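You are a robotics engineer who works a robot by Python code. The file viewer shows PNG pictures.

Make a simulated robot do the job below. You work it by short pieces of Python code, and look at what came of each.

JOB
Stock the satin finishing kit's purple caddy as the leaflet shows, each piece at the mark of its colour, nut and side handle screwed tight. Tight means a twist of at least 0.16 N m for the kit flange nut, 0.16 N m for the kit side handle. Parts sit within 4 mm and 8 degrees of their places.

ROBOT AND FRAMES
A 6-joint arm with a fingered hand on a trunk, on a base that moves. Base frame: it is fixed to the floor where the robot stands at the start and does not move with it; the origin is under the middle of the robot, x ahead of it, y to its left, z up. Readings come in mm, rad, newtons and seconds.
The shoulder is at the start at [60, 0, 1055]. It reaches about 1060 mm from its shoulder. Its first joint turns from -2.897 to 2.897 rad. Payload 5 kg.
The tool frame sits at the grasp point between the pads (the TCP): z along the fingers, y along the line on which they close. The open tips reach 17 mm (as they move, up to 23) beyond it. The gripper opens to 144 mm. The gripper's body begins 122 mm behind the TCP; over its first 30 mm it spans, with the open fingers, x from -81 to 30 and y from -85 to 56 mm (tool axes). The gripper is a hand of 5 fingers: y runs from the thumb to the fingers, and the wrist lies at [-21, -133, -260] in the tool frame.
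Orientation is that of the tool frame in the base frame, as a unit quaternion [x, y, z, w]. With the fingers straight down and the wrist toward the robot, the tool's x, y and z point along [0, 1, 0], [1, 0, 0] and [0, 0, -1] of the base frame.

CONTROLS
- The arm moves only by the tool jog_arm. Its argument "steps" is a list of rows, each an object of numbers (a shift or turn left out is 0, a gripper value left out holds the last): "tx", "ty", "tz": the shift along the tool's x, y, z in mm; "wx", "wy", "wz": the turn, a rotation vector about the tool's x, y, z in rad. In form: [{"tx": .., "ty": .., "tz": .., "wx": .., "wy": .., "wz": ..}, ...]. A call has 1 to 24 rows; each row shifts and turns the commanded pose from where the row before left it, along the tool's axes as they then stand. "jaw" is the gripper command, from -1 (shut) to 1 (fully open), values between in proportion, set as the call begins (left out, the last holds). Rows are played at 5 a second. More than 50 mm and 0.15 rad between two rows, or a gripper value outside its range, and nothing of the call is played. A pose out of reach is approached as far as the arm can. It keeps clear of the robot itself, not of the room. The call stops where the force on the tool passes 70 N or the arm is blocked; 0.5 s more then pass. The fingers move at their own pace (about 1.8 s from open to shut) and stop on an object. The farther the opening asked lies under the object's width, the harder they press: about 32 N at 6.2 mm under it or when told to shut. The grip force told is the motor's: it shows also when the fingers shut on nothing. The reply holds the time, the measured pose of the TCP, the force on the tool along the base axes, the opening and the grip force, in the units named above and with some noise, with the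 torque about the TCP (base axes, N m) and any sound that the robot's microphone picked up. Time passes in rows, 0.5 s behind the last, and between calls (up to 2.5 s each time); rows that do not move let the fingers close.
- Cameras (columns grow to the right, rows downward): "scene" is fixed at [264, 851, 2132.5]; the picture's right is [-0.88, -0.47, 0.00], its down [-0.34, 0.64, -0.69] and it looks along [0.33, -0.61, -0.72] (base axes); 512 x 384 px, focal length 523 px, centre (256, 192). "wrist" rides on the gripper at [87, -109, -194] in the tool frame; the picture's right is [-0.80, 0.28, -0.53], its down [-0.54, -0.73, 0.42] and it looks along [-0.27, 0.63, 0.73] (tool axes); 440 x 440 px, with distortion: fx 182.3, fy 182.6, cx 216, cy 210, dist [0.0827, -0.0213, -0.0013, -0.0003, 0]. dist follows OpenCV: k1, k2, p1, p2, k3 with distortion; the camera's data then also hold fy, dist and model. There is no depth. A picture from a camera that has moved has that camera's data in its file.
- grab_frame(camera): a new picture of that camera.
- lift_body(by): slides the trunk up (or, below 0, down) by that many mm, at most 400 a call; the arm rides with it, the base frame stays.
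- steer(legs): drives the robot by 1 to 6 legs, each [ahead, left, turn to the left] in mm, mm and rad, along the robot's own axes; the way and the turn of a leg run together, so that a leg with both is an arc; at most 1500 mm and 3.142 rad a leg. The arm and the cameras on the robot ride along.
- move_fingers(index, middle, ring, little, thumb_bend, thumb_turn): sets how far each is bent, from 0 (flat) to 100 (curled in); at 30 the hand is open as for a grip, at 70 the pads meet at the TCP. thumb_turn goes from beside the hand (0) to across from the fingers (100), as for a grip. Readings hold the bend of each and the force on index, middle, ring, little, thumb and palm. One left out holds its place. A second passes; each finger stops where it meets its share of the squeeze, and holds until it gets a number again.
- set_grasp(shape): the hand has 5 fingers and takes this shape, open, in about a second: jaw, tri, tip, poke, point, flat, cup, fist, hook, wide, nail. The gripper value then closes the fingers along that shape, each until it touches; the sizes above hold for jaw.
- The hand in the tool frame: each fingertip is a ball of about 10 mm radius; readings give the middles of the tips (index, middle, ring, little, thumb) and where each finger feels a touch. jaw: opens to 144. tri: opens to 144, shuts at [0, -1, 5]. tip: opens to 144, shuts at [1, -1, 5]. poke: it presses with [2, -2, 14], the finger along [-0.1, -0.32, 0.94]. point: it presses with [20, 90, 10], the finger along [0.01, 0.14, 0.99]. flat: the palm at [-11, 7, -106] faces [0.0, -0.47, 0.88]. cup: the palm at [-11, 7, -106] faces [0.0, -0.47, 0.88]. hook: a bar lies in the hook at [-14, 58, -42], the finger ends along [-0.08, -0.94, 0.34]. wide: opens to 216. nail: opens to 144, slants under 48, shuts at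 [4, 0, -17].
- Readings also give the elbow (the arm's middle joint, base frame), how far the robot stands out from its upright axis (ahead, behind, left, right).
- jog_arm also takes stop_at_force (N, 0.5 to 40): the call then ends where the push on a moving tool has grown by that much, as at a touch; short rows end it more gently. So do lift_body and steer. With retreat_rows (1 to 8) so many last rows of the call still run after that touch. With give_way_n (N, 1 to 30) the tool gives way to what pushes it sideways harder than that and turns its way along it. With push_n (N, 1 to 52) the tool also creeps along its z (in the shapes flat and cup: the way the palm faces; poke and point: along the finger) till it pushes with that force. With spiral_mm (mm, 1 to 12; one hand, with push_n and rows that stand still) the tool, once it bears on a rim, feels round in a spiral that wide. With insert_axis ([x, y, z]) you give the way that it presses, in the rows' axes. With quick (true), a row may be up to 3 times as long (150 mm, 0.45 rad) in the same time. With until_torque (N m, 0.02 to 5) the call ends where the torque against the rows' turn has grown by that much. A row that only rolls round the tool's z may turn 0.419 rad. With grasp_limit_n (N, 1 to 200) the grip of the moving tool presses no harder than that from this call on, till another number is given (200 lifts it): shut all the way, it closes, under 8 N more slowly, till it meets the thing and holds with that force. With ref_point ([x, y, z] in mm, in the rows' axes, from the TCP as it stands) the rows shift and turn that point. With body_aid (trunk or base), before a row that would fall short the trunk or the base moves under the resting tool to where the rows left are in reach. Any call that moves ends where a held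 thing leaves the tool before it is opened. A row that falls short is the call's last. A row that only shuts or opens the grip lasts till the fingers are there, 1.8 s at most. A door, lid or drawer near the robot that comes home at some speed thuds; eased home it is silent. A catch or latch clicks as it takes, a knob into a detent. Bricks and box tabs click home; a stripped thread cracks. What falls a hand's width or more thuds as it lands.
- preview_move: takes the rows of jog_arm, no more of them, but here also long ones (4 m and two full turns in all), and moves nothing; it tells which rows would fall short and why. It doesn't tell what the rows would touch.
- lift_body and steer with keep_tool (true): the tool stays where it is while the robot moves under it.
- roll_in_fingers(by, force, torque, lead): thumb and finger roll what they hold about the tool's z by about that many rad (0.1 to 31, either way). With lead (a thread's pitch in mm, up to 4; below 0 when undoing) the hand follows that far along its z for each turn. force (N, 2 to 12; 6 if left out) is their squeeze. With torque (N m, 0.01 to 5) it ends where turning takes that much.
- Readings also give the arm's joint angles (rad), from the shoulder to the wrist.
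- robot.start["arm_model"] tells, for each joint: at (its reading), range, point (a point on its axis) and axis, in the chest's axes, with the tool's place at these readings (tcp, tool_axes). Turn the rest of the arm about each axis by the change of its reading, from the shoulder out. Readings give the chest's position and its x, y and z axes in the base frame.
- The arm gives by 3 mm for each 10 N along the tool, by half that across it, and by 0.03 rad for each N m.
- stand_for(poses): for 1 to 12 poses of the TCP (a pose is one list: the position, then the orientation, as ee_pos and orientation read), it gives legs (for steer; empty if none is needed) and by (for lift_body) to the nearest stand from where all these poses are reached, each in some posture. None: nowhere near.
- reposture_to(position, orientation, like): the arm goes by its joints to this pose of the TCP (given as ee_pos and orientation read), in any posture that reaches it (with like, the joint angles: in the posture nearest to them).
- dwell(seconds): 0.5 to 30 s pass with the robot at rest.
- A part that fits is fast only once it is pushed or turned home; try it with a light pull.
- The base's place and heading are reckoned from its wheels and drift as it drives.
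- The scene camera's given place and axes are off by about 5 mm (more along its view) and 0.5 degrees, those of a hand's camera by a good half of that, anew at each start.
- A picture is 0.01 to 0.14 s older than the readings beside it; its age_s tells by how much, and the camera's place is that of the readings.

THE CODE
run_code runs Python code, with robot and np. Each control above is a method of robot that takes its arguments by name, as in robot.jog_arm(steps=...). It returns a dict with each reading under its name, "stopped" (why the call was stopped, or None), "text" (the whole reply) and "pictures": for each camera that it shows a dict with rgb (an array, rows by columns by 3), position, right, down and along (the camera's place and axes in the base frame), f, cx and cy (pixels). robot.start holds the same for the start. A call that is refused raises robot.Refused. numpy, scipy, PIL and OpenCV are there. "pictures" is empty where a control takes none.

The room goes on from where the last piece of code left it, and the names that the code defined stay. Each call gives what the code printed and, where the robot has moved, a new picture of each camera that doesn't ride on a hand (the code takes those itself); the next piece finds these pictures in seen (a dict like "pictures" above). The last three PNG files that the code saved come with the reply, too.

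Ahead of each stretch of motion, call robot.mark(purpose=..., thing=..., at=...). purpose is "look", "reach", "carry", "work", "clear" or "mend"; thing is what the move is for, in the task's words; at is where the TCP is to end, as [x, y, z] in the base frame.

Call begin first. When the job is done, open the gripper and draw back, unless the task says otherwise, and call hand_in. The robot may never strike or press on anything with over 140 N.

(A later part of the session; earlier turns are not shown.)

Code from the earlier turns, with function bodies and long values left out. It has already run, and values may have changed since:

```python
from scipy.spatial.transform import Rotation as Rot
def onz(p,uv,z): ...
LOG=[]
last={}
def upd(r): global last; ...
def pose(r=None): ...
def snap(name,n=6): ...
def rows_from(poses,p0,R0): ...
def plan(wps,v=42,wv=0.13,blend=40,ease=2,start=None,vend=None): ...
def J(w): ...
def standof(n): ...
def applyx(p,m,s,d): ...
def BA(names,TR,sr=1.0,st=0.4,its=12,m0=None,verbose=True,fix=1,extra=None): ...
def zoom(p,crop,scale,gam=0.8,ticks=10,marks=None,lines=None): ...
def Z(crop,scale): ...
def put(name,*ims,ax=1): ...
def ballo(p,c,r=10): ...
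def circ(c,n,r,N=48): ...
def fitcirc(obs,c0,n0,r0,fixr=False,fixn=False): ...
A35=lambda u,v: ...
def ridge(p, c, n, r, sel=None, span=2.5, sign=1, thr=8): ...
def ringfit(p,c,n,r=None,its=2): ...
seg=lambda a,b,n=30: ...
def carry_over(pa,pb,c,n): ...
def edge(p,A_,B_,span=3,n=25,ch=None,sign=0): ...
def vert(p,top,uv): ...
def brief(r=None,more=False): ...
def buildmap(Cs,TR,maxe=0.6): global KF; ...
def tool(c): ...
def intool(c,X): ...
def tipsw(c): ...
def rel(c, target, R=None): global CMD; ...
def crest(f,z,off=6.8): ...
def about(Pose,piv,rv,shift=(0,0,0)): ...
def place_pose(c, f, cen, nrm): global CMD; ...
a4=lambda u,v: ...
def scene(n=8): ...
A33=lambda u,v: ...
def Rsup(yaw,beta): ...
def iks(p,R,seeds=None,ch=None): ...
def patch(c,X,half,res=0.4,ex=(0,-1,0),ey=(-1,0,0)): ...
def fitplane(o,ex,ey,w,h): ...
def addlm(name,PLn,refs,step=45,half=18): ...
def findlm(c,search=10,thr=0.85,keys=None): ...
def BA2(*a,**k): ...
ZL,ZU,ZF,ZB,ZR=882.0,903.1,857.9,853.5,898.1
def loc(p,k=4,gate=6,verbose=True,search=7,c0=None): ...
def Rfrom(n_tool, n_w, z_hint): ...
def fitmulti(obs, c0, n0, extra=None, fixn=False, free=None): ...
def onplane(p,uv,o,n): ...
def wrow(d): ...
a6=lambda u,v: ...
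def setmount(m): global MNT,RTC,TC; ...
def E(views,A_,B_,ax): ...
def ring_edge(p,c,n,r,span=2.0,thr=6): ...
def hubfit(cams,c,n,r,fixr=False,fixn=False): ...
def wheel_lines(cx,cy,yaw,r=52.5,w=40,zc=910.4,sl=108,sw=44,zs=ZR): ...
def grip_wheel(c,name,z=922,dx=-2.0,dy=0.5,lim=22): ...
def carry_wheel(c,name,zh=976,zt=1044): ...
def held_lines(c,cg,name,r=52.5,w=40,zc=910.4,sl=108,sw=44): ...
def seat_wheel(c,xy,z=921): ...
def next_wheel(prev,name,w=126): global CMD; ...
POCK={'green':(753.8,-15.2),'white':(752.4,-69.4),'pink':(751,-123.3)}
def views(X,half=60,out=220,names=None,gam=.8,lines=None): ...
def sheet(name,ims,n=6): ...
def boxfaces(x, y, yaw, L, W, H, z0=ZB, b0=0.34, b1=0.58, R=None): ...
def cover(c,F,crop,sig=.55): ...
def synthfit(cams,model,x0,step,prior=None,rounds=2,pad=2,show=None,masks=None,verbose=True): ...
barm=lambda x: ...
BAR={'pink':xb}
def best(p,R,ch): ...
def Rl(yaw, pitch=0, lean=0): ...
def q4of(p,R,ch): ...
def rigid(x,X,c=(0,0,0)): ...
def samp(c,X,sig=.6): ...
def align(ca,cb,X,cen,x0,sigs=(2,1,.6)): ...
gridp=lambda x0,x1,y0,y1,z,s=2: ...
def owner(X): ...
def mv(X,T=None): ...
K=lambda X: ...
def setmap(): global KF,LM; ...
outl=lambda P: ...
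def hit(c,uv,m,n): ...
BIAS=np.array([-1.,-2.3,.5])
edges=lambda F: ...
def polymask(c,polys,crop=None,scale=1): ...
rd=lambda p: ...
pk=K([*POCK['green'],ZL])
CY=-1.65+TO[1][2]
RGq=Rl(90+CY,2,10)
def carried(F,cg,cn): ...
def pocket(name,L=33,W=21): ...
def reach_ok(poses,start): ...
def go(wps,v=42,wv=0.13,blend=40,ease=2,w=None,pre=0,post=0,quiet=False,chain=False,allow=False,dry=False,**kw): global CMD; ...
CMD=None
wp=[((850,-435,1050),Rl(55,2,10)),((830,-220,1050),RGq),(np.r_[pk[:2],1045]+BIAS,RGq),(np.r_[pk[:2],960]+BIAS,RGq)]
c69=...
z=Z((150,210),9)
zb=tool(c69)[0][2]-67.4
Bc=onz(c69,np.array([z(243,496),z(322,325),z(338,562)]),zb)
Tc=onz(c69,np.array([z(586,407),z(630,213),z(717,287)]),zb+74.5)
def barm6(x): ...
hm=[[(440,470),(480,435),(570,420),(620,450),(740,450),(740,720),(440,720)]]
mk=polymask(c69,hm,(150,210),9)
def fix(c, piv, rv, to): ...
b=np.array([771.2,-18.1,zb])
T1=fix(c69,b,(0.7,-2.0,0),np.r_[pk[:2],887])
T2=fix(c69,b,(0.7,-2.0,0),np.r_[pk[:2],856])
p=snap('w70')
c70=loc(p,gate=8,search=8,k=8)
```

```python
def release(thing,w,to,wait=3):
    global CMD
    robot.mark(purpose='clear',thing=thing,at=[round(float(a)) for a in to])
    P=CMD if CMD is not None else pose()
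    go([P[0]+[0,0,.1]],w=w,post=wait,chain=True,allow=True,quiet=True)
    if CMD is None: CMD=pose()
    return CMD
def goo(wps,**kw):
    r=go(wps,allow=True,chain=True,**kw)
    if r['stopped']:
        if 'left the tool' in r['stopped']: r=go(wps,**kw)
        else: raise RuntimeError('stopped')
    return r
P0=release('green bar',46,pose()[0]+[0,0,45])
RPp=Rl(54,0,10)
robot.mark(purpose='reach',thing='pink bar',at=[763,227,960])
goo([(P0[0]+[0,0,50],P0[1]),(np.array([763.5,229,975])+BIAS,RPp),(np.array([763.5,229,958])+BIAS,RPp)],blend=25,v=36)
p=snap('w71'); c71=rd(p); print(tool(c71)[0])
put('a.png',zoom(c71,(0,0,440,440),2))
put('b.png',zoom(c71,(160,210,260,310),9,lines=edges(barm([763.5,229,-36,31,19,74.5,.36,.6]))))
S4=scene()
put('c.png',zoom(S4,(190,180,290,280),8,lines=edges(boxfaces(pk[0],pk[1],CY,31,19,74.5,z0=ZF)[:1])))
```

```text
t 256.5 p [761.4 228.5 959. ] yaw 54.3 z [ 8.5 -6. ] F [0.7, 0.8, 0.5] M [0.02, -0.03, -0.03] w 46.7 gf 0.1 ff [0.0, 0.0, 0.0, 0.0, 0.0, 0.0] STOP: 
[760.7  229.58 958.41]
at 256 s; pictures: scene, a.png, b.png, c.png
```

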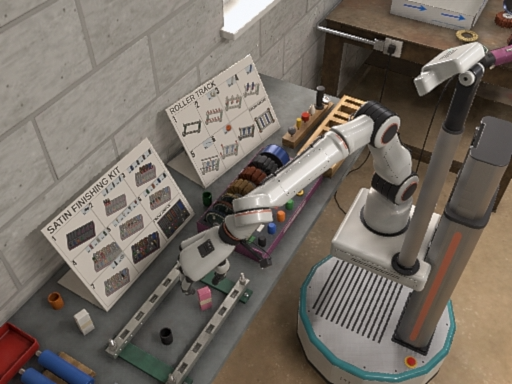

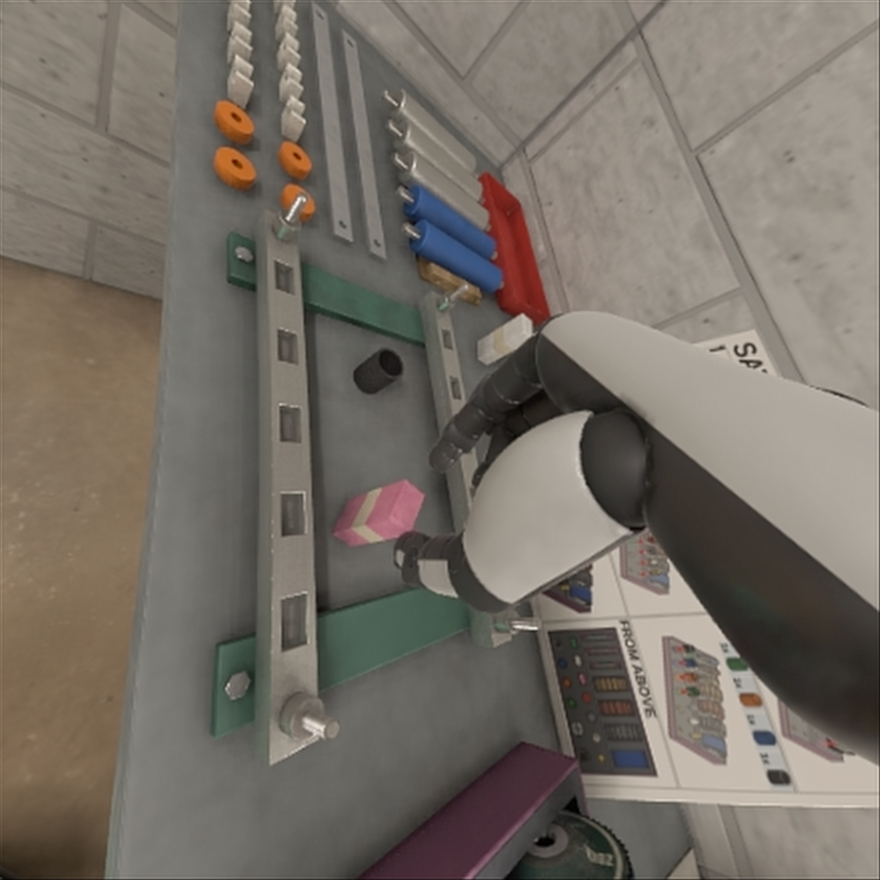

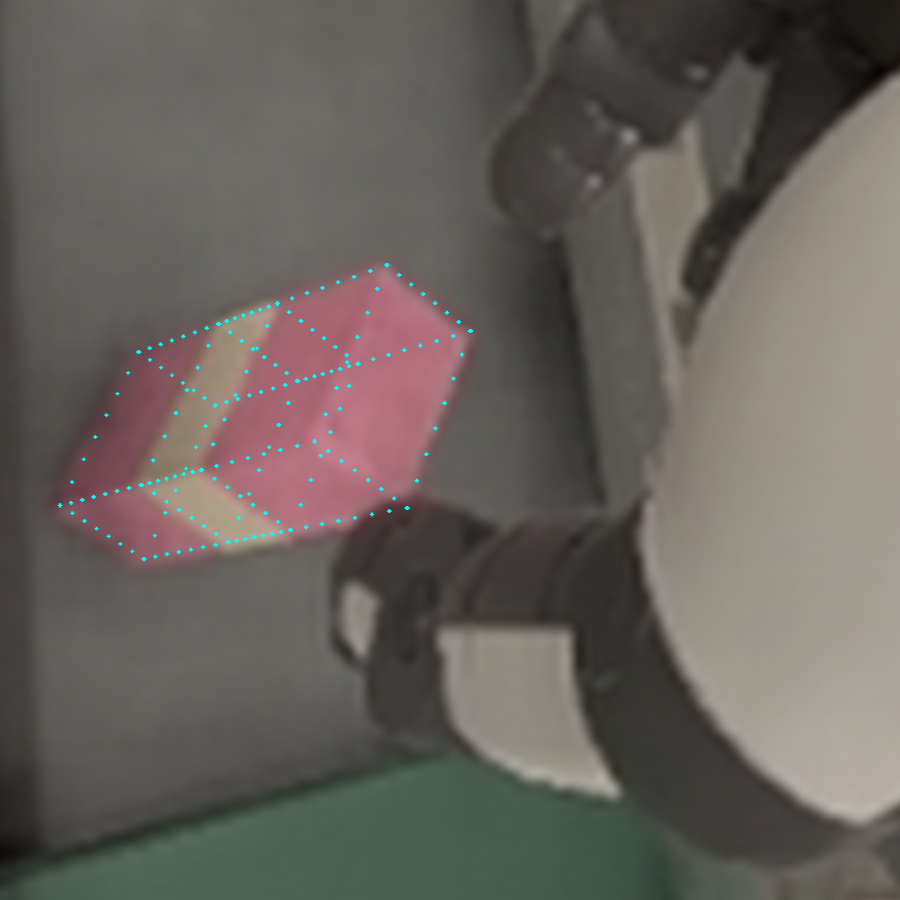

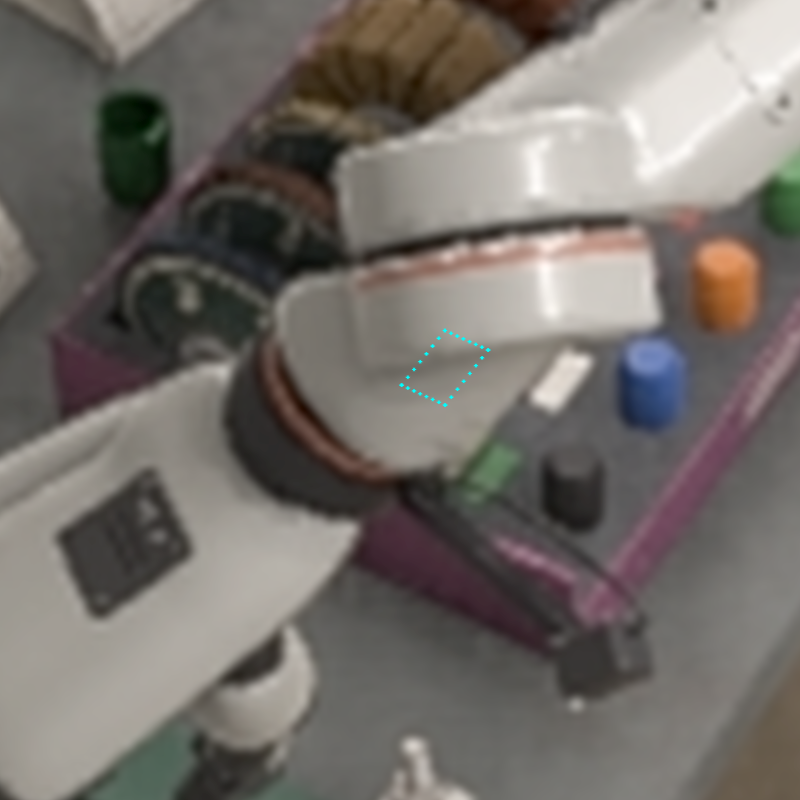

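```python
mk=polymask(c71,[[(320,600),(340,530),(390,490),(440,490),(640,500),(640,700),(320,700)]],(160,210),9)
x=synthfit([c71],barm,[763,228.5,-36,32,20,74.5,.36,.6],[.3,.3,1.5,0,0,0,0,0],rounds=2,masks=[mk]); BAR['pink']=x
RPp=Rl(x[2]+90,0,10)
T=rel(c71,(x[0],x[1],921.5),RPp)
go([T],v=12,ease=1,chain=True,stop_at_force=4)
if last['stopped']: raise RuntimeError('stop')
r=upd(robot.jog_arm(steps=[{'tx':0.}],jaw=-1,grasp_limit_n=12)); brief()
c72=rd(snap('w72')); print(tool(c72)[0])
assert 26<last['grip_width']<33
pk=K([*POCK['pink'],ZL]); RPq=Rl(90+CY,0,10)
robot.mark(purpose='carry',thing='pink bar',at=[round(pk[0]),round(pk[1]),926])
P=CMD[0]
go([(P+[0,0,110],RPp),(np.r_[pk[:2],1030]+BIAS,RPq),(np.r_[pk[:2],960]+BIAS,RPq)],chain=True,blend=35)
p=snap('w73'); c73=loc(p,gate=8,search=8,k=8); print(pose()[0]-tool(c73)[0]); brief(more=True)
put('a.png',zoom(c73,(0,0,440,440),2))
put('b.png',zoom(c73,(150,210,250,310),9,lines=[pocket('pink')]))
```

```text
[762.96 228.43 -36.06  32.    20.    74.5    0.36   0.6 ] rms 6.6
t 258.5 p [764.1 225.9 920.9] yaw 53.8 z [ 7.7 -6. ] F [0.5, -1.0, -0.1] M [0.02, 0.02, 0.04] w 46.7 gf 0.1 ff [0.0, 0.0, 0.0, 0.0, 0.0, 0.1] STOP: 
t 260.2 p [764.1 225.7 920.4] yaw 53.8 z [ 7.7 -6. ] F [-0.6, 0.0, -0.9] M [0.0, 0.0, -0.01] w 26.7 gf 12.0 ff [10.9, 0.0, 0.0, 0.0, 11.0, 0.0] STOP: 
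    {'mean force': [0.01, 0.1, 0.15], 'touch': [[1.1, 14.3, 4.8], None, None, None, [0.3, -18.5, 4.4]]}
[763.44 227.18 920.26]
t 263.6 p [ 764.7 -128.3  958.6] yaw 87.9 z [ 9.9 -0.3] F [0.1, 0.5, -0.5] M [0.01, -0.02, -0.04] w 26.7 gf 11.8 ff [10.9, 0.0, 0.1, 0.0, 10.8, 0.0] STOP: 
    {'touch': [[0.7, 13.9, 6.0], None, None, None, [-0.3, -17.9, 3.6]]}
loc sift 12 lm 10 caddy 7 med 0.12 shift [ 2.   -0.16  0.69] rot [ 0.31 -0.9   1.28] TOOL [ 765.47 -125.21  959.35]
[-0.77 -3.09 -0.75]
t 263.6 p [ 764.7 -128.3  958.6] yaw 87.9 z [ 9.9 -0.3] F [0.1, 0.5, -0.5] M [0.01, -0.02, -0.04] w 26.7 gf 11.8 ff [10.9, 0.0, 0.1, 0.0, 10.8, 0.0] STOP: 
    {'touch': [[0.7, 13.9, 6.0], None, None, None, [-0.3, -17.9, 3.6]]}
   tips [[-0.4, 21.3, 5.4], [-12.6, -3.0, -82.2], [-35.6, -7.3, -92.6], [-51.3, -8.2, -100.4], [-0.4, -27.4, 3.9]] bend [63.0, 100.0, 100.0, 100.0, 61.0, 100.0] q [-0.422, -0.321, 0.0, 2.194, 0.36, 1.073, -1.772] base [375.4, -395.1, 0.001] chest [374.2, -394.5, 955.5]
at 264 s; pictures: scene, a.png, b.png
```

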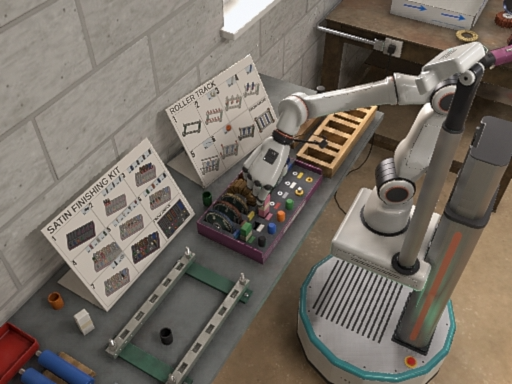

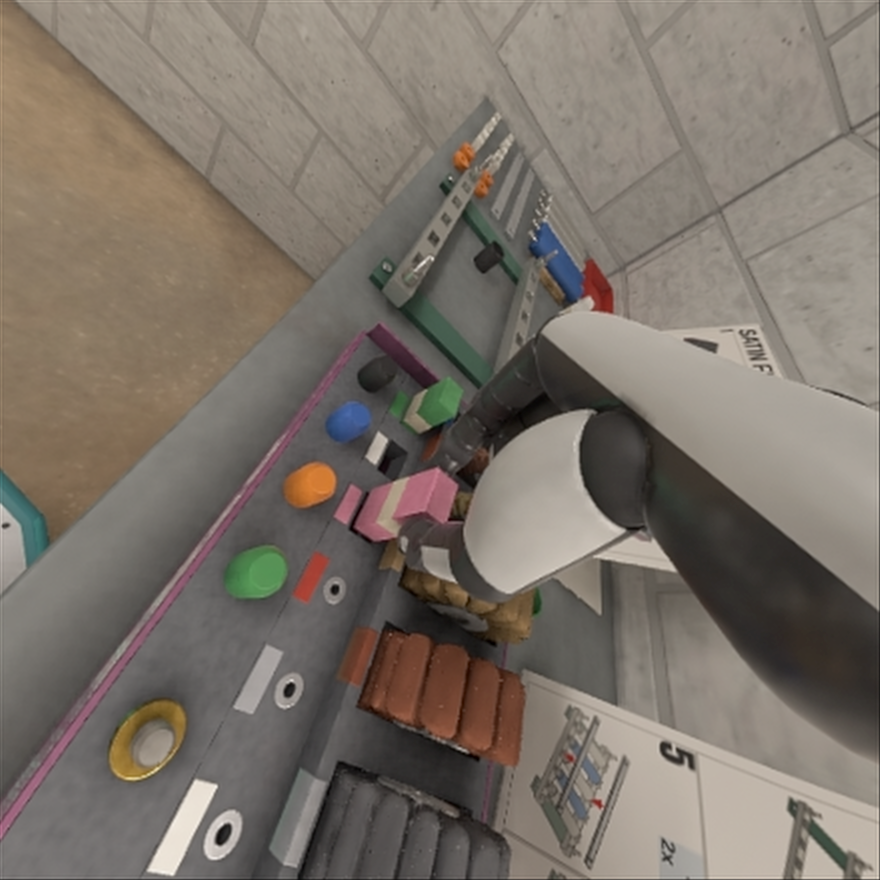

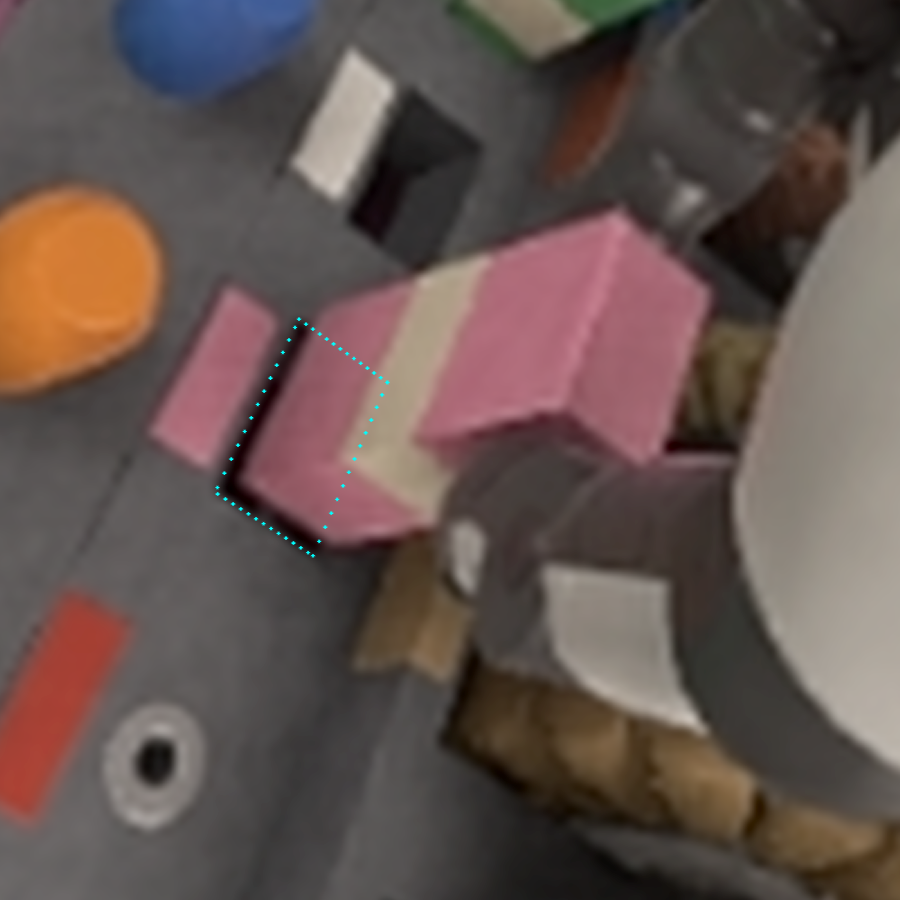

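```python
zb=tool(c73)[0][2]-(920.26-853.5-.3)
z=Z((150,210),9)
Bc=onz(c73,np.array([z(237,482),z(315,312),z(330,549)]),zb); print(Bc,'L',np.linalg.norm(Bc[1]-Bc[0]),'W',np.linalg.norm(Bc[2]-Bc[0]),'centre',(Bc[1]+Bc[2])/2,'yaw',np.degrees(np.arctan2(*(Bc[1]-Bc[0])[[1,0]]))-90)
mk=polymask(c73,[[(435,500),(470,435),(560,410),(620,450),(740,450),(740,720),(435,720)]],(150,210),9)
x=synthfit([c73],barm6,[pk[0],pk[1],CY,32,20,74.5,.36,.6,0,0,zb],[.25,.25,1,.25,.25,0,.006,.006,.3,.3,0],rounds=3,masks=[mk],show='a.png')
print(pk)
pg=K([*POCK['green'],ZL])
put('b.png',zoom(c73,(190,175,245,225),14,lines=edges(boxfaces(pg[0],pg[1],CY,31,19,74.5,z0=ZF,b0=.36,b1=.6))))
```

```text
[[ 752.83 -142.82  892.89]
 [ 753.61 -111.67  892.89]
 [ 772.63 -144.44  892.89]] L 31.154119631585274 W 19.859717796016394 centre [ 763.12 -128.06  892.89] yaw -1.4222663007368226
[ 764.47 -126.41   -1.83   32.03   19.5    74.5     0.36    0.61    1.27   -0.21  892.89] rms 9.9
[ 766.15 -125.8   882.  ]
at 264 s; pictures: a.png, b.png
```

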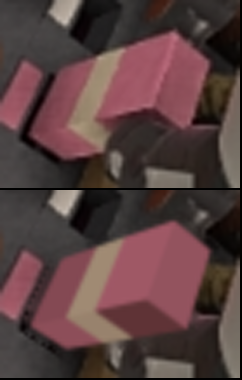

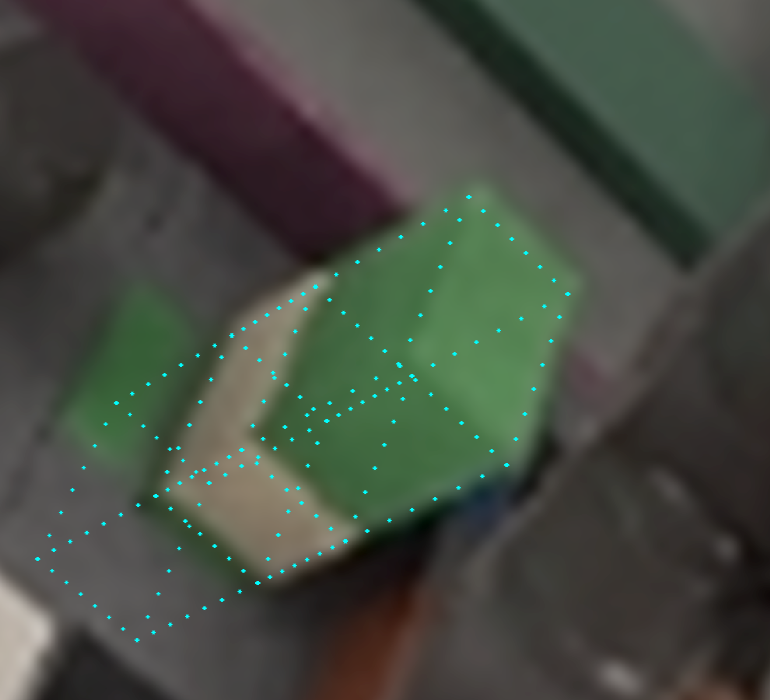

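```python
x2=x.copy(); x2[0],x2[1]=763.1,-128.0; x2[3],x2[4]=31.2,19.3; x2[8],x2[9]=0,1.0
bot=lambda F:[np.vstack([seg(f[0][0],f[0][1],10) for f in F[1::3]]+[seg(F[0][0][i],F[0][0][(i+1)%4],10) for i in range(4)])]
put('b.png',zoom(c73,(168,228,235,278),15,lines=bot(barm6(x))+bot(barm6(x2))))
```

```text
at 264 s; pictures: b.png
```

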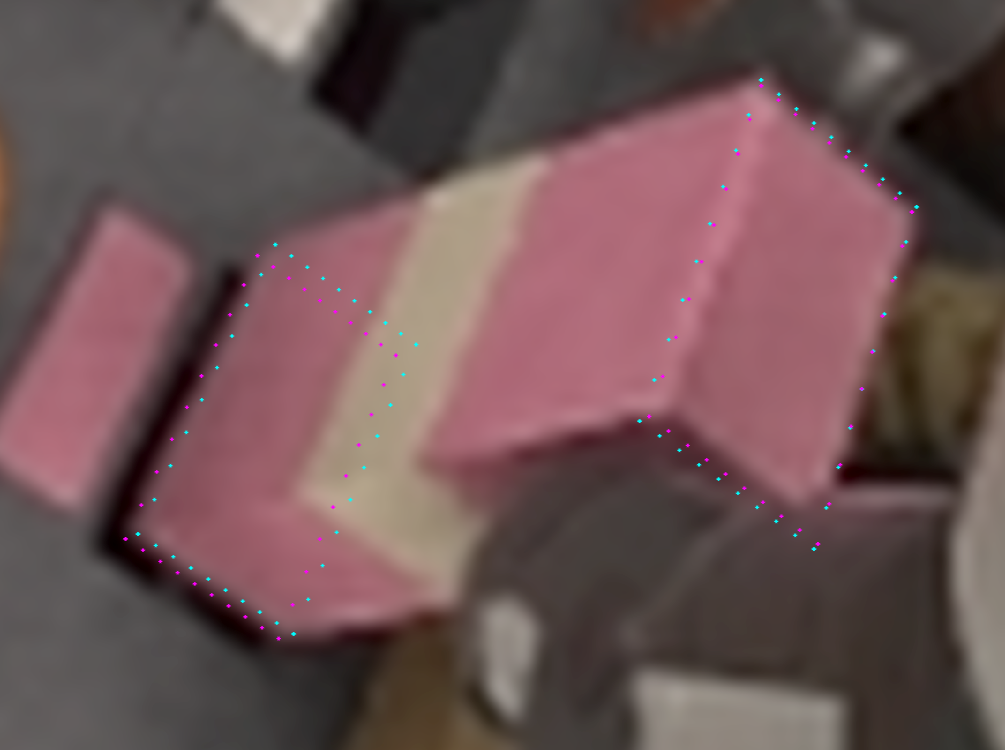

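```python
b=np.array([763.5,-127.5,zb]); rv=(0,-1.2,-.6)
T1=fix(c73,b,rv,np.r_[pk[:2],887]); T2=fix(c73,b,rv,np.r_[pk[:2],857])
go([T1],v=5,wv=.03,ease=1,chain=True,quiet=True)
go([T2],v=5,ease=1,chain=True,stop_at_force=3.5)
p=snap('w74'); c74=loc(p,gate=8,search=8,k=8); print('bottom',tool(c74)[0][2]-66.5)
put('b.png',zoom(c74,(150,210,250,310),9,lines=[pocket('pink')]))
```

```text
t 266.4 p [ 768.  -126.2  953. ] yaw 87.2 z [11.5 -0.5] F [-0.3, -0.4, 1.0] M [-0.03, -0.01, -0.01] w 26.7 gf 11.8 ff [11.7, 0.1, 0.0, 0.0, 11.7, 0.0] STOP: stopped in row 3: the force on the tool changed by as much as was asked; the commanded pos
    {'touch': [[0.3, 14.1, 6.2], None, None, None, [0.0, -18.2, 4.1]]}
loc sift 14 lm 10 caddy 7 med 0.12 shift [ 0.82 -0.8  -0.56] rot [4.76 0.85 2.35] TOOL [ 768.38 -123.05  953.31]
bottom 886.8118841308925
at 266 s; pictures: scene, b.png
```

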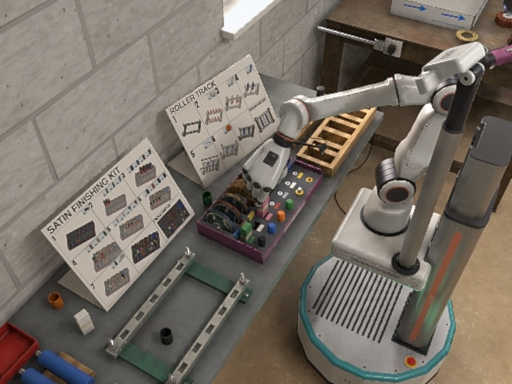

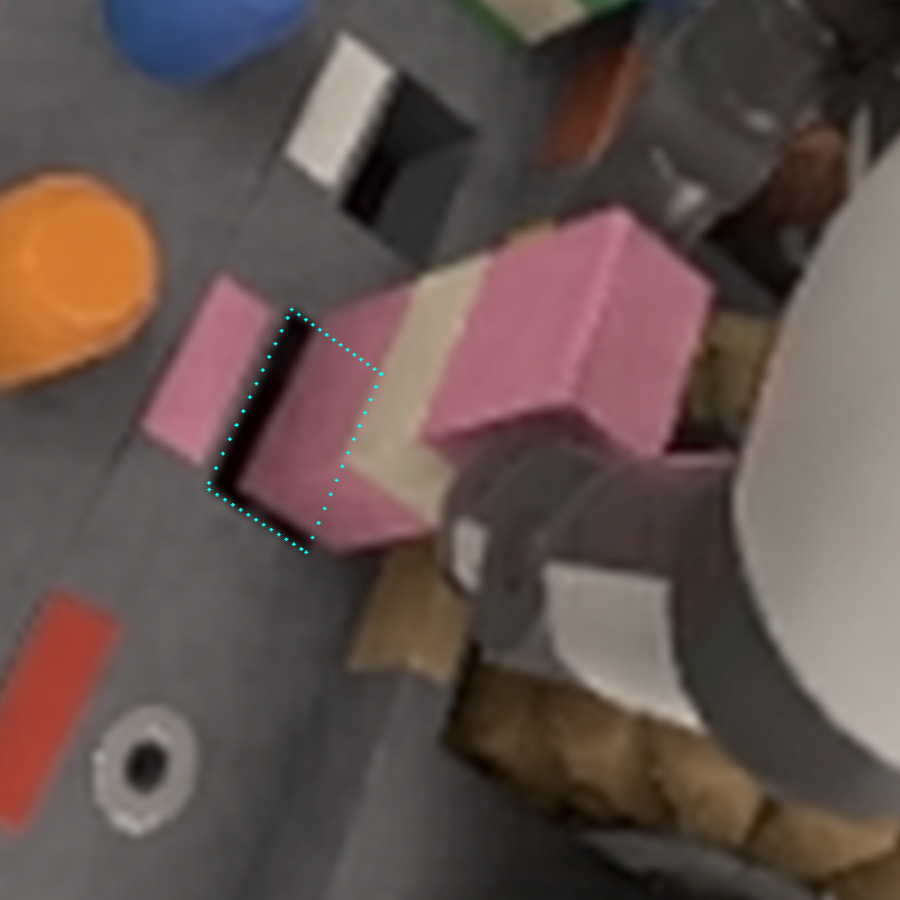

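```python
z=Z((168,228),15)
put('b.png',zoom(c74,(168,228,235,278),15,lines=[pocket('pink')]))
z=Z((150,210),9)
for zz in (882.3,884):
    Bc=onz(c74,np.array([z(237,486),z(320,315),z(334,554)]),zz); print(Bc,'L',np.linalg.norm(Bc[1]-Bc[0]),'W',np.linalg.norm(Bc[2]-Bc[0]),'centre',(Bc[1]+Bc[2])/2,'yaw',np.degrees(np.arctan2(*(Bc[1]-Bc[0])[[1,0]]))-90)
print(pk)
```

```text
[[ 759.72 -139.37  882.3 ]
 [ 761.7  -107.04  882.3 ]
 [ 780.92 -140.85  882.3 ]] L 32.39059051122652 W 21.259144530050342 centre [ 771.31 -123.94  882.3 ] yaw -3.5045435750756155
[[ 758.85 -140.01  884.  ]
 [ 760.82 -107.91  884.  ]
 [ 779.91 -141.48  884.  ]] L 32.15856756583708 W 21.106859275213377 centre [ 770.37 -124.7   884.  ] yaw -3.5045435750755587
[ 766.15 -125.8   882.  ]
at 266 s; pictures: b.png
```

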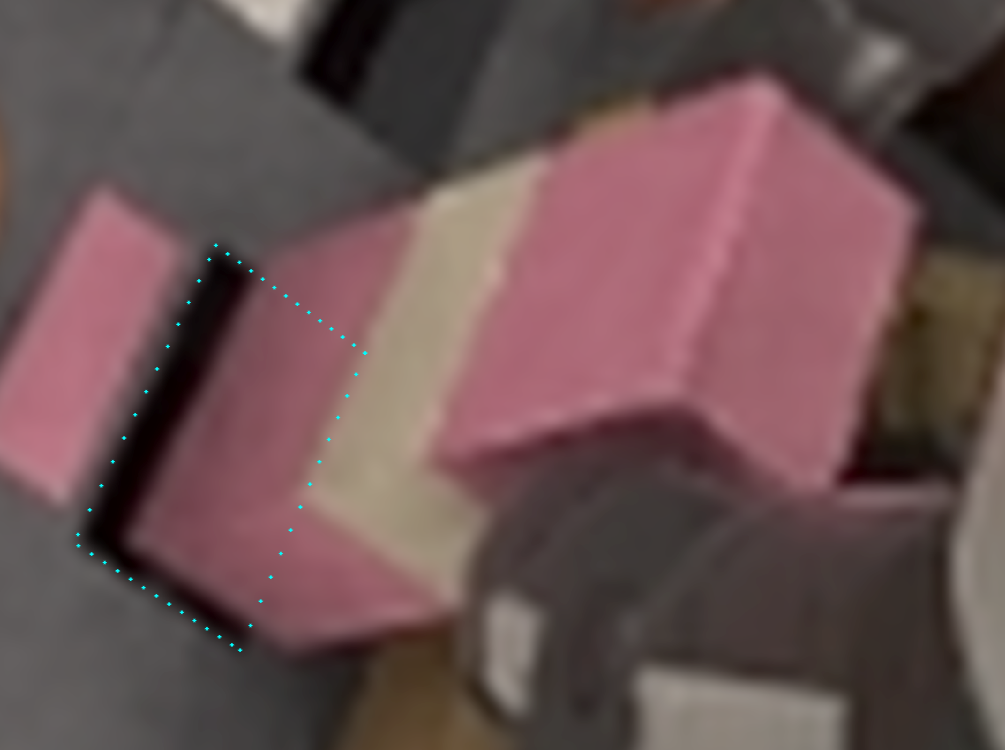

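```python
CMD=None
b=np.array([770.6,-124.5,883.5]); rv=(0,0,1.1)
T1=fix(c74,b,rv,np.r_[pk[:2],884.3])
go([T1],v=3,wv=.03,ease=0,post=1,chain=True)
p=snap('w75'); c75=loc(p,gate=8,search=8,k=8)
put('b.png',zoom(c75,(168,228,235,278),15,lines=[pocket('pink')]))
```

```text
t 267.1 p [ 762.7 -127.3  955. ] yaw 88.2 z [11.5 -0.4] F [-0.4, 1.2, -0.6] M [0.04, 0.02, -0.02] w 26.7 gf 12.0 ff [11.6, 0.1, 0.0, 0.0, 11.6, 0.0] STOP: 
    {'touch': [[1.0, 13.9, 6.1], None, None, None, [-0.4, -17.6, 3.7]]}
loc sift 14 lm 10 caddy 7 med 0.11 shift [ 1.86 -1.26 -0.92] rot [4.3  0.96 0.87] TOOL [ 763.4  -125.19  954.54]
at 267 s; pictures: scene, b.png
```

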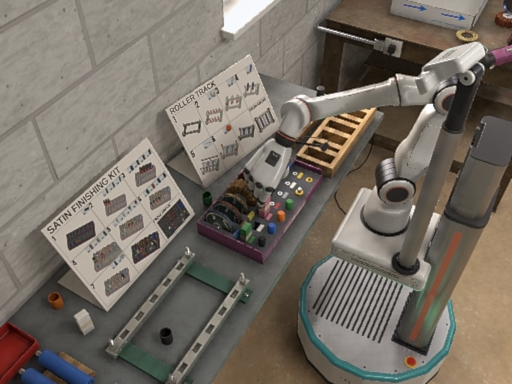

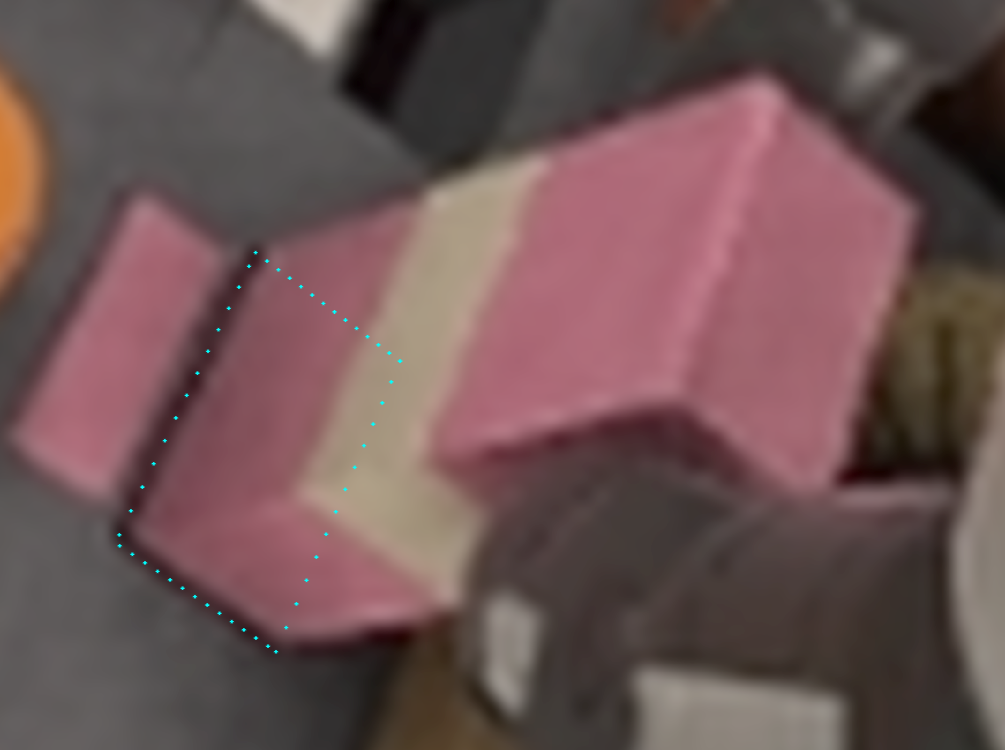

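```python
P=CMD
T2=(P[0]+[0.7,0.7,-28],P[1])
go([(P[0]+[0.7,0.7,-1],P[1]),T2],v=5,blend=1,ease=1,chain=True,stop_at_force=4)
p=snap('w76'); c76=loc(p,gate=8,search=8,k=8)
put('b.png',zoom(c76,(168,228,235,278),15,lines=[pocket('pink')]))
```

```text
t 268.8 p [ 765.4 -126.7  927. ] yaw 88.5 z [11.5 -0.3] F [0.6, -0.7, 1.4] M [-0.02, -0.01, -0.01] w 26.7 gf 12.4 ff [11.7, 0.1, 0.1, 0.0, 12.0, 0.0] STOP: 
    {'touch': [[-0.1, 13.3, 5.8], None, None, None, [-0.3, -17.6, 4.6]]}
loc sift 9 lm 8 caddy 5 med 0.07 shift [ 0.81 -0.7  -0.55] rot [4.07 1.4  0.16] TOOL [ 765.45 -124.    927.1 ]
at 269 s; pictures: scene, b.png
```

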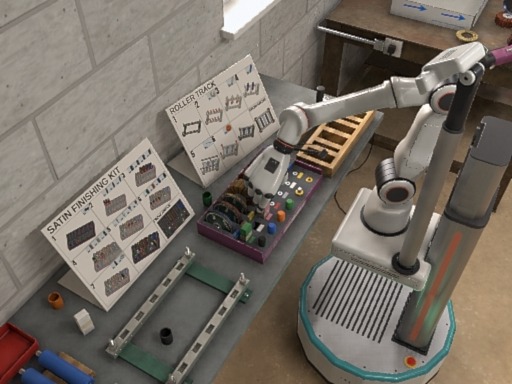

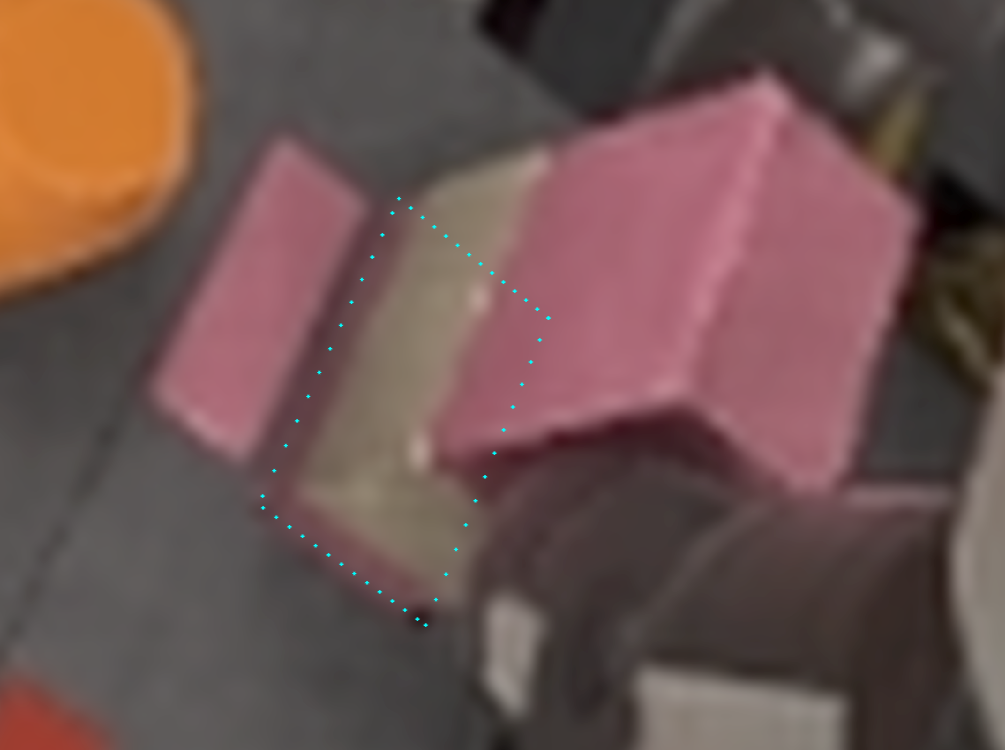

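```python
P0=release('pink bar',46,pose()[0]+[0,0,85])
goo([(P0[0]+[0,0,45],P0[1]),(P0[0]+[25,25,95],Rl(60,2,10))],blend=20,v=36)
assert pose()[0][2]>1010
p=snap('w77'); c77=loc(p,gate=8,search=8,k=8)
put('a.png',zoom(c77,(0,0,440,440),2))
RW=Rl(-15.5,4,10)
for st in ((290,60),(270,80),(290,100)):
    print(st,[np.round(best(p_,R,(st[0],st[1],956)),2) for p_,R in (((1008,443,923),RW),((768,-72,929),Rl(CY,4,10)),((768,-72,1020),Rl(CY,4,10)))])
```

```text
t 272.7 p [ 788.7 -100.9 1021.9] yaw 60.1 z [ 9.3 -3.2] F [0.1, -0.1, 0.3] M [0.0, -0.01, 0.02] w 46.9 gf 0.1 ff [0.0, 0.0, 0.0, 0.0, 0.0, 0.0] STOP: 
loc sift 29 lm 17 caddy 5 med 0.11 shift [ 1.37  0.02 -0.95] rot [ 0.56 -1.08  2.26] TOOL [ 789.24  -98.47 1021.89]
(290, 60) [array([-0.71,  0.76,  0.  ,  0.93, -1.14,  1.45,  0.69]), array([ 0.36, -0.42,  0.  ,  2.37,  0.04,  0.54, -0.64]), array([ 0.37, -0.47,  0.  ,  2.18, -0.09,  0.82, -0.65])]
(270, 80) [array([-0.67,  0.77,  0.  ,  0.92, -1.12,  1.42,  0.66]), array([ 0.4 , -0.34,  0.  ,  2.31,  0.1 ,  0.52, -0.72]), array([ 0.4 , -0.39,  0.  ,  2.12, -0.05,  0.8 , -0.71])]
(290, 100) [array([-0.66,  0.66,  0.  ,  1.1 , -1.11,  1.35,  0.73]), array([ 0.49, -0.37,  0.  ,  2.33,  0.21,  0.56, -0.9 ]), array([ 0.49, -0.42,  0.  ,  2.15,  0.03,  0.83, -0.84])]
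at 273 s; pictures: scene, a.png
```

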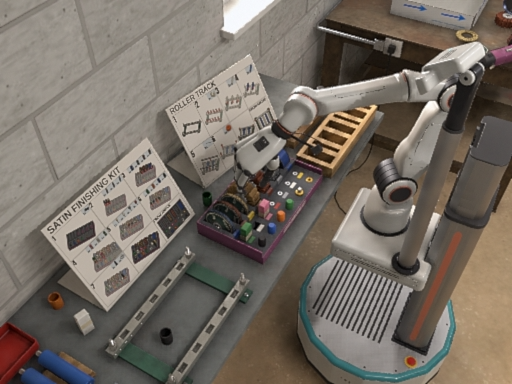

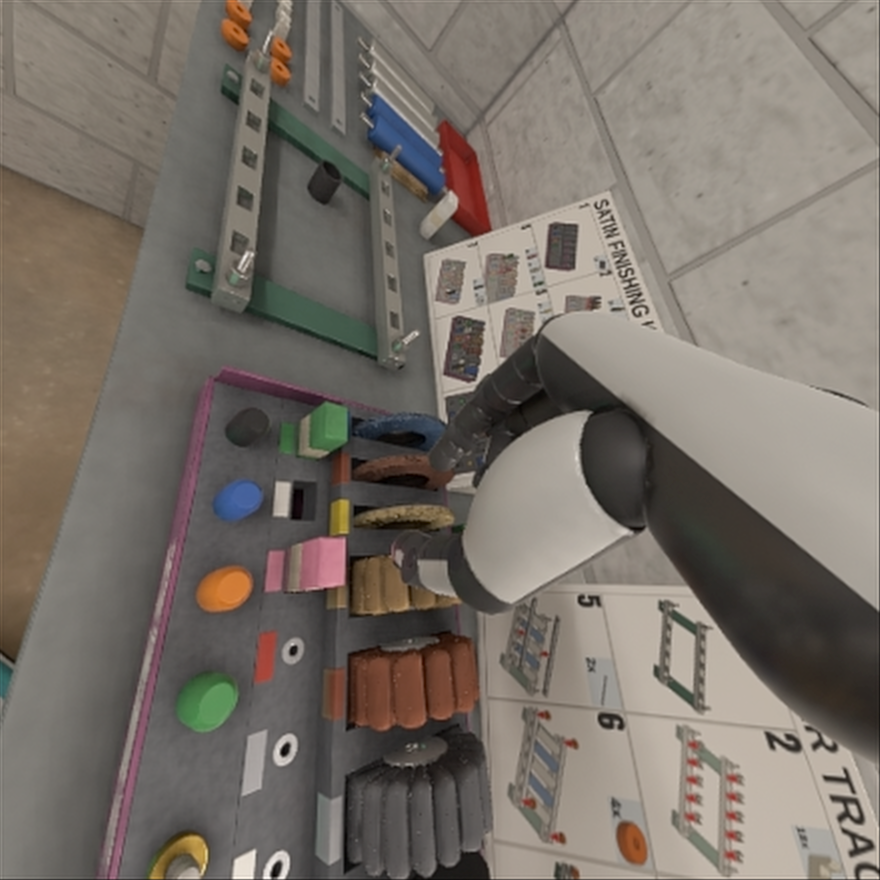

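```python
st=(230,170)
print([np.round(best(p_,R,(st[0],st[1],956)),2) for p_,R in (((1008,443,923),RW),((768,-72,929),Rl(CY,4,10)),((768,-72,1030),Rl(CY,4,10)),((800,200,1030),Rl(CY,4,10)))])
def drive(st,thing,purpose,at):
    global CMD
    b=last['robot x, y, heading']; d=np.array(st)-b[:2]; c,s=np.cos(b[2]),np.sin(b[2])
    robot.mark(purpose=purpose,thing=thing,at=at)
    r=upd(robot.steer(legs=[[float(c*d[0]+s*d[1]),float(-s*d[0]+c*d[1]),0.]])); CMD=None; brief(more=True)
    if r['stopped']: raise RuntimeError('drive stopped')
assert pose()[0][2]>1010
drive(st,'white bar','reach',[1008,443,960])
go([((900,455,1000),Rl(0,4,10)),(np.array([1008,443,962])+BIAS,RW)],w=36,blend=50)
p=snap('w78'); c78=rd(p); print(tool(c78)[0])
put('a.png',zoom(c78,(0,0,440,440),2))
put('b.png',zoom(c78,(160,210,260,310),9,lines=edges(barm([1008,443,-16,31,19,76,.36,.6]))))
```

```text
[array([-0.53,  0.7 ,  0.  ,  1.03, -1.05,  1.27,  0.63]), array([ 0.57, -0.11,  0.  ,  2.1 ,  0.33,  0.56, -1.08]), array([ 0.57, -0.17,  0.  ,  1.91,  0.11,  0.84, -0.98]), array([-0.16, -0.24,  0.  ,  1.98, -0.63,  0.88,  0.12])]
t 276.0 p [ 644.5  463.7 1022.8] yaw 60.3 z [ 9.4 -3.2] F [-0.4, -0.5, -0.1] M [0.06, 0.03, -0.01] w 46.9 gf 0.1 ff [0.0, 0.0, 0.1, 0.0, 0.0, 0.1] STOP: 
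   tips [[0.8, 34.0, 5.6], [-12.3, -5.6, -68.3], [-34.7, -9.8, -78.5], [-51.0, -12.4, -88.0], [0.4, -35.5, 3.9]] bend [56.0, 93.0, 95.0, 96.0, 56.0, 100.0] q [-0.604, -0.374, 0.0, 2.091, -0.009, 0.873, -0.843] base [231.2, 169.5, -0.001] chest [230.6, 170.6, 955.5]
t 279.7 p [1006.4  440.9  964.3] yaw -15.2 z [  1.2 -10.7] F [-0.5, 0.5, -0.1] M [0.0, -0.04, -0.01] w 33.0 gf 0.1 ff [0.0, 0.1, 0.0, 0.0, 0.0, 0.1] STOP: 
[1005.81  443.68  963.5 ]
at 280 s; pictures: scene, a.png, b.png
```

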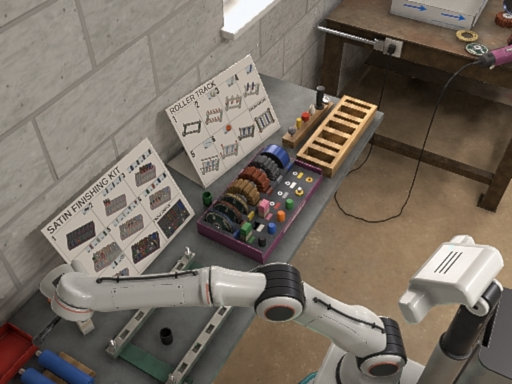

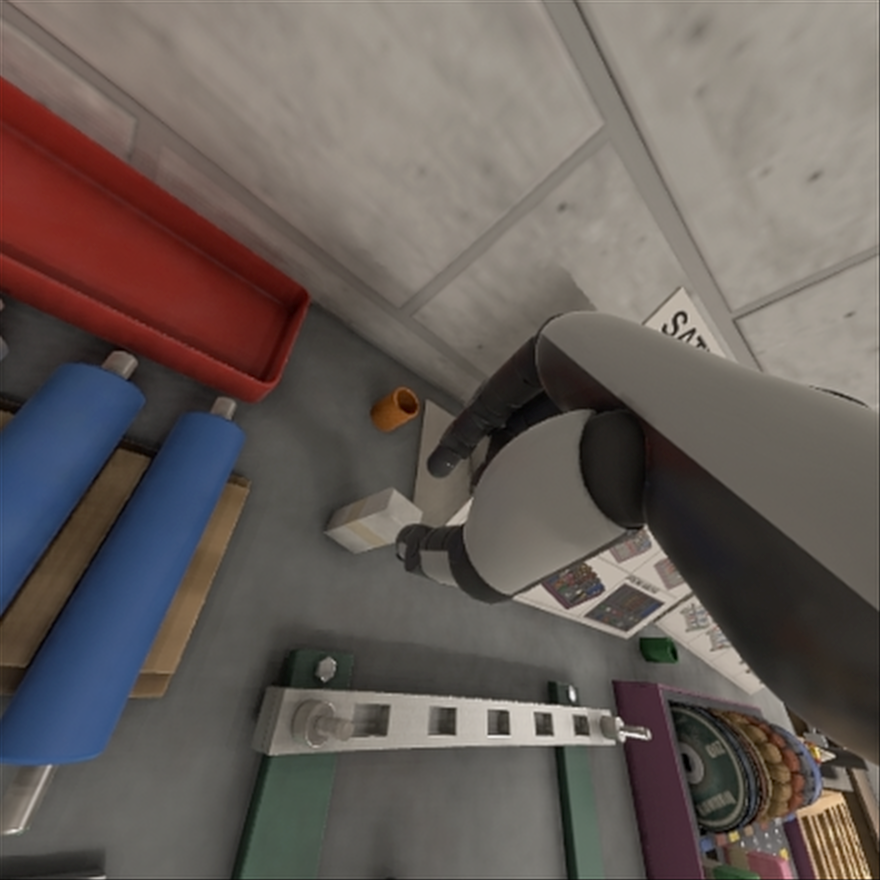

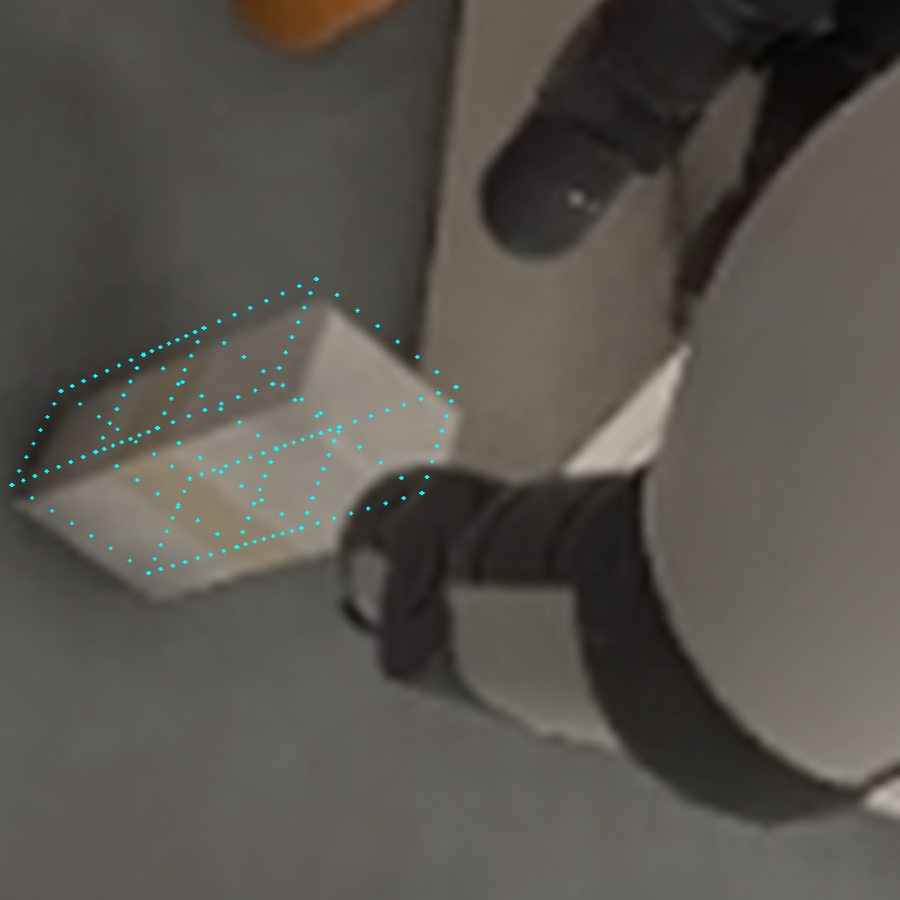

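```python
mk=polymask(c78,[[(325,560),(345,500),(400,455),(470,460),(640,470),(640,700),(325,700)]],(160,210),9)
x=synthfit([c78],barm,[1004.5,441,-16,32,20,76,.36,.6],[.3,.3,1.5,.3,.3,.5,0,0],rounds=3,masks=[mk],show='a.png'); BAR['white']=x
z=Z((160,210),9)
print(onz(c78,np.array([z(12,503),z(152,602),z(68,402)]),853.5),onz(c78,np.array([z(328,305),z(463,412),z(293,402)]),929.5))
pg=K([*POCK['green'],ZL])
m2=lambda x:boxfaces(x[0],x[1],x[2],x[3],x[4],x[5],z0=882,b0=x[6],b1=x[7])
y=synthfit([c73,c77],m2,[pg[0],pg[1],CY,32,20,53,.09,.44],[.3,.3,1.5,.3,.3,.4,.008,.008],rounds=2,show='b.png')
print(pg,882+y[5],882+y[5]*y[6],882+y[5]*y[7])
```

```text
[1005.08  439.6   -18.16   30.88   19.28   74.4     0.36    0.6 ] rms 6.5
[[1000.16  459.62  853.5 ]
 [ 989.85  428.86  853.5 ]
 [1019.8   453.34  853.5 ]] [[1017.96  452.38  929.5 ]
 [1009.18  423.52  929.5 ]
 [1001.47  456.46  929.5 ]]
[769.46 -18.17  -2.    32.25  20.05  53.66   0.13   0.47] rms 7.8
[770.26 -17.74 882.  ] 935.6557023255331 888.9876302152252 907.2993972862059
at 280 s; pictures: a.png, b.png
```

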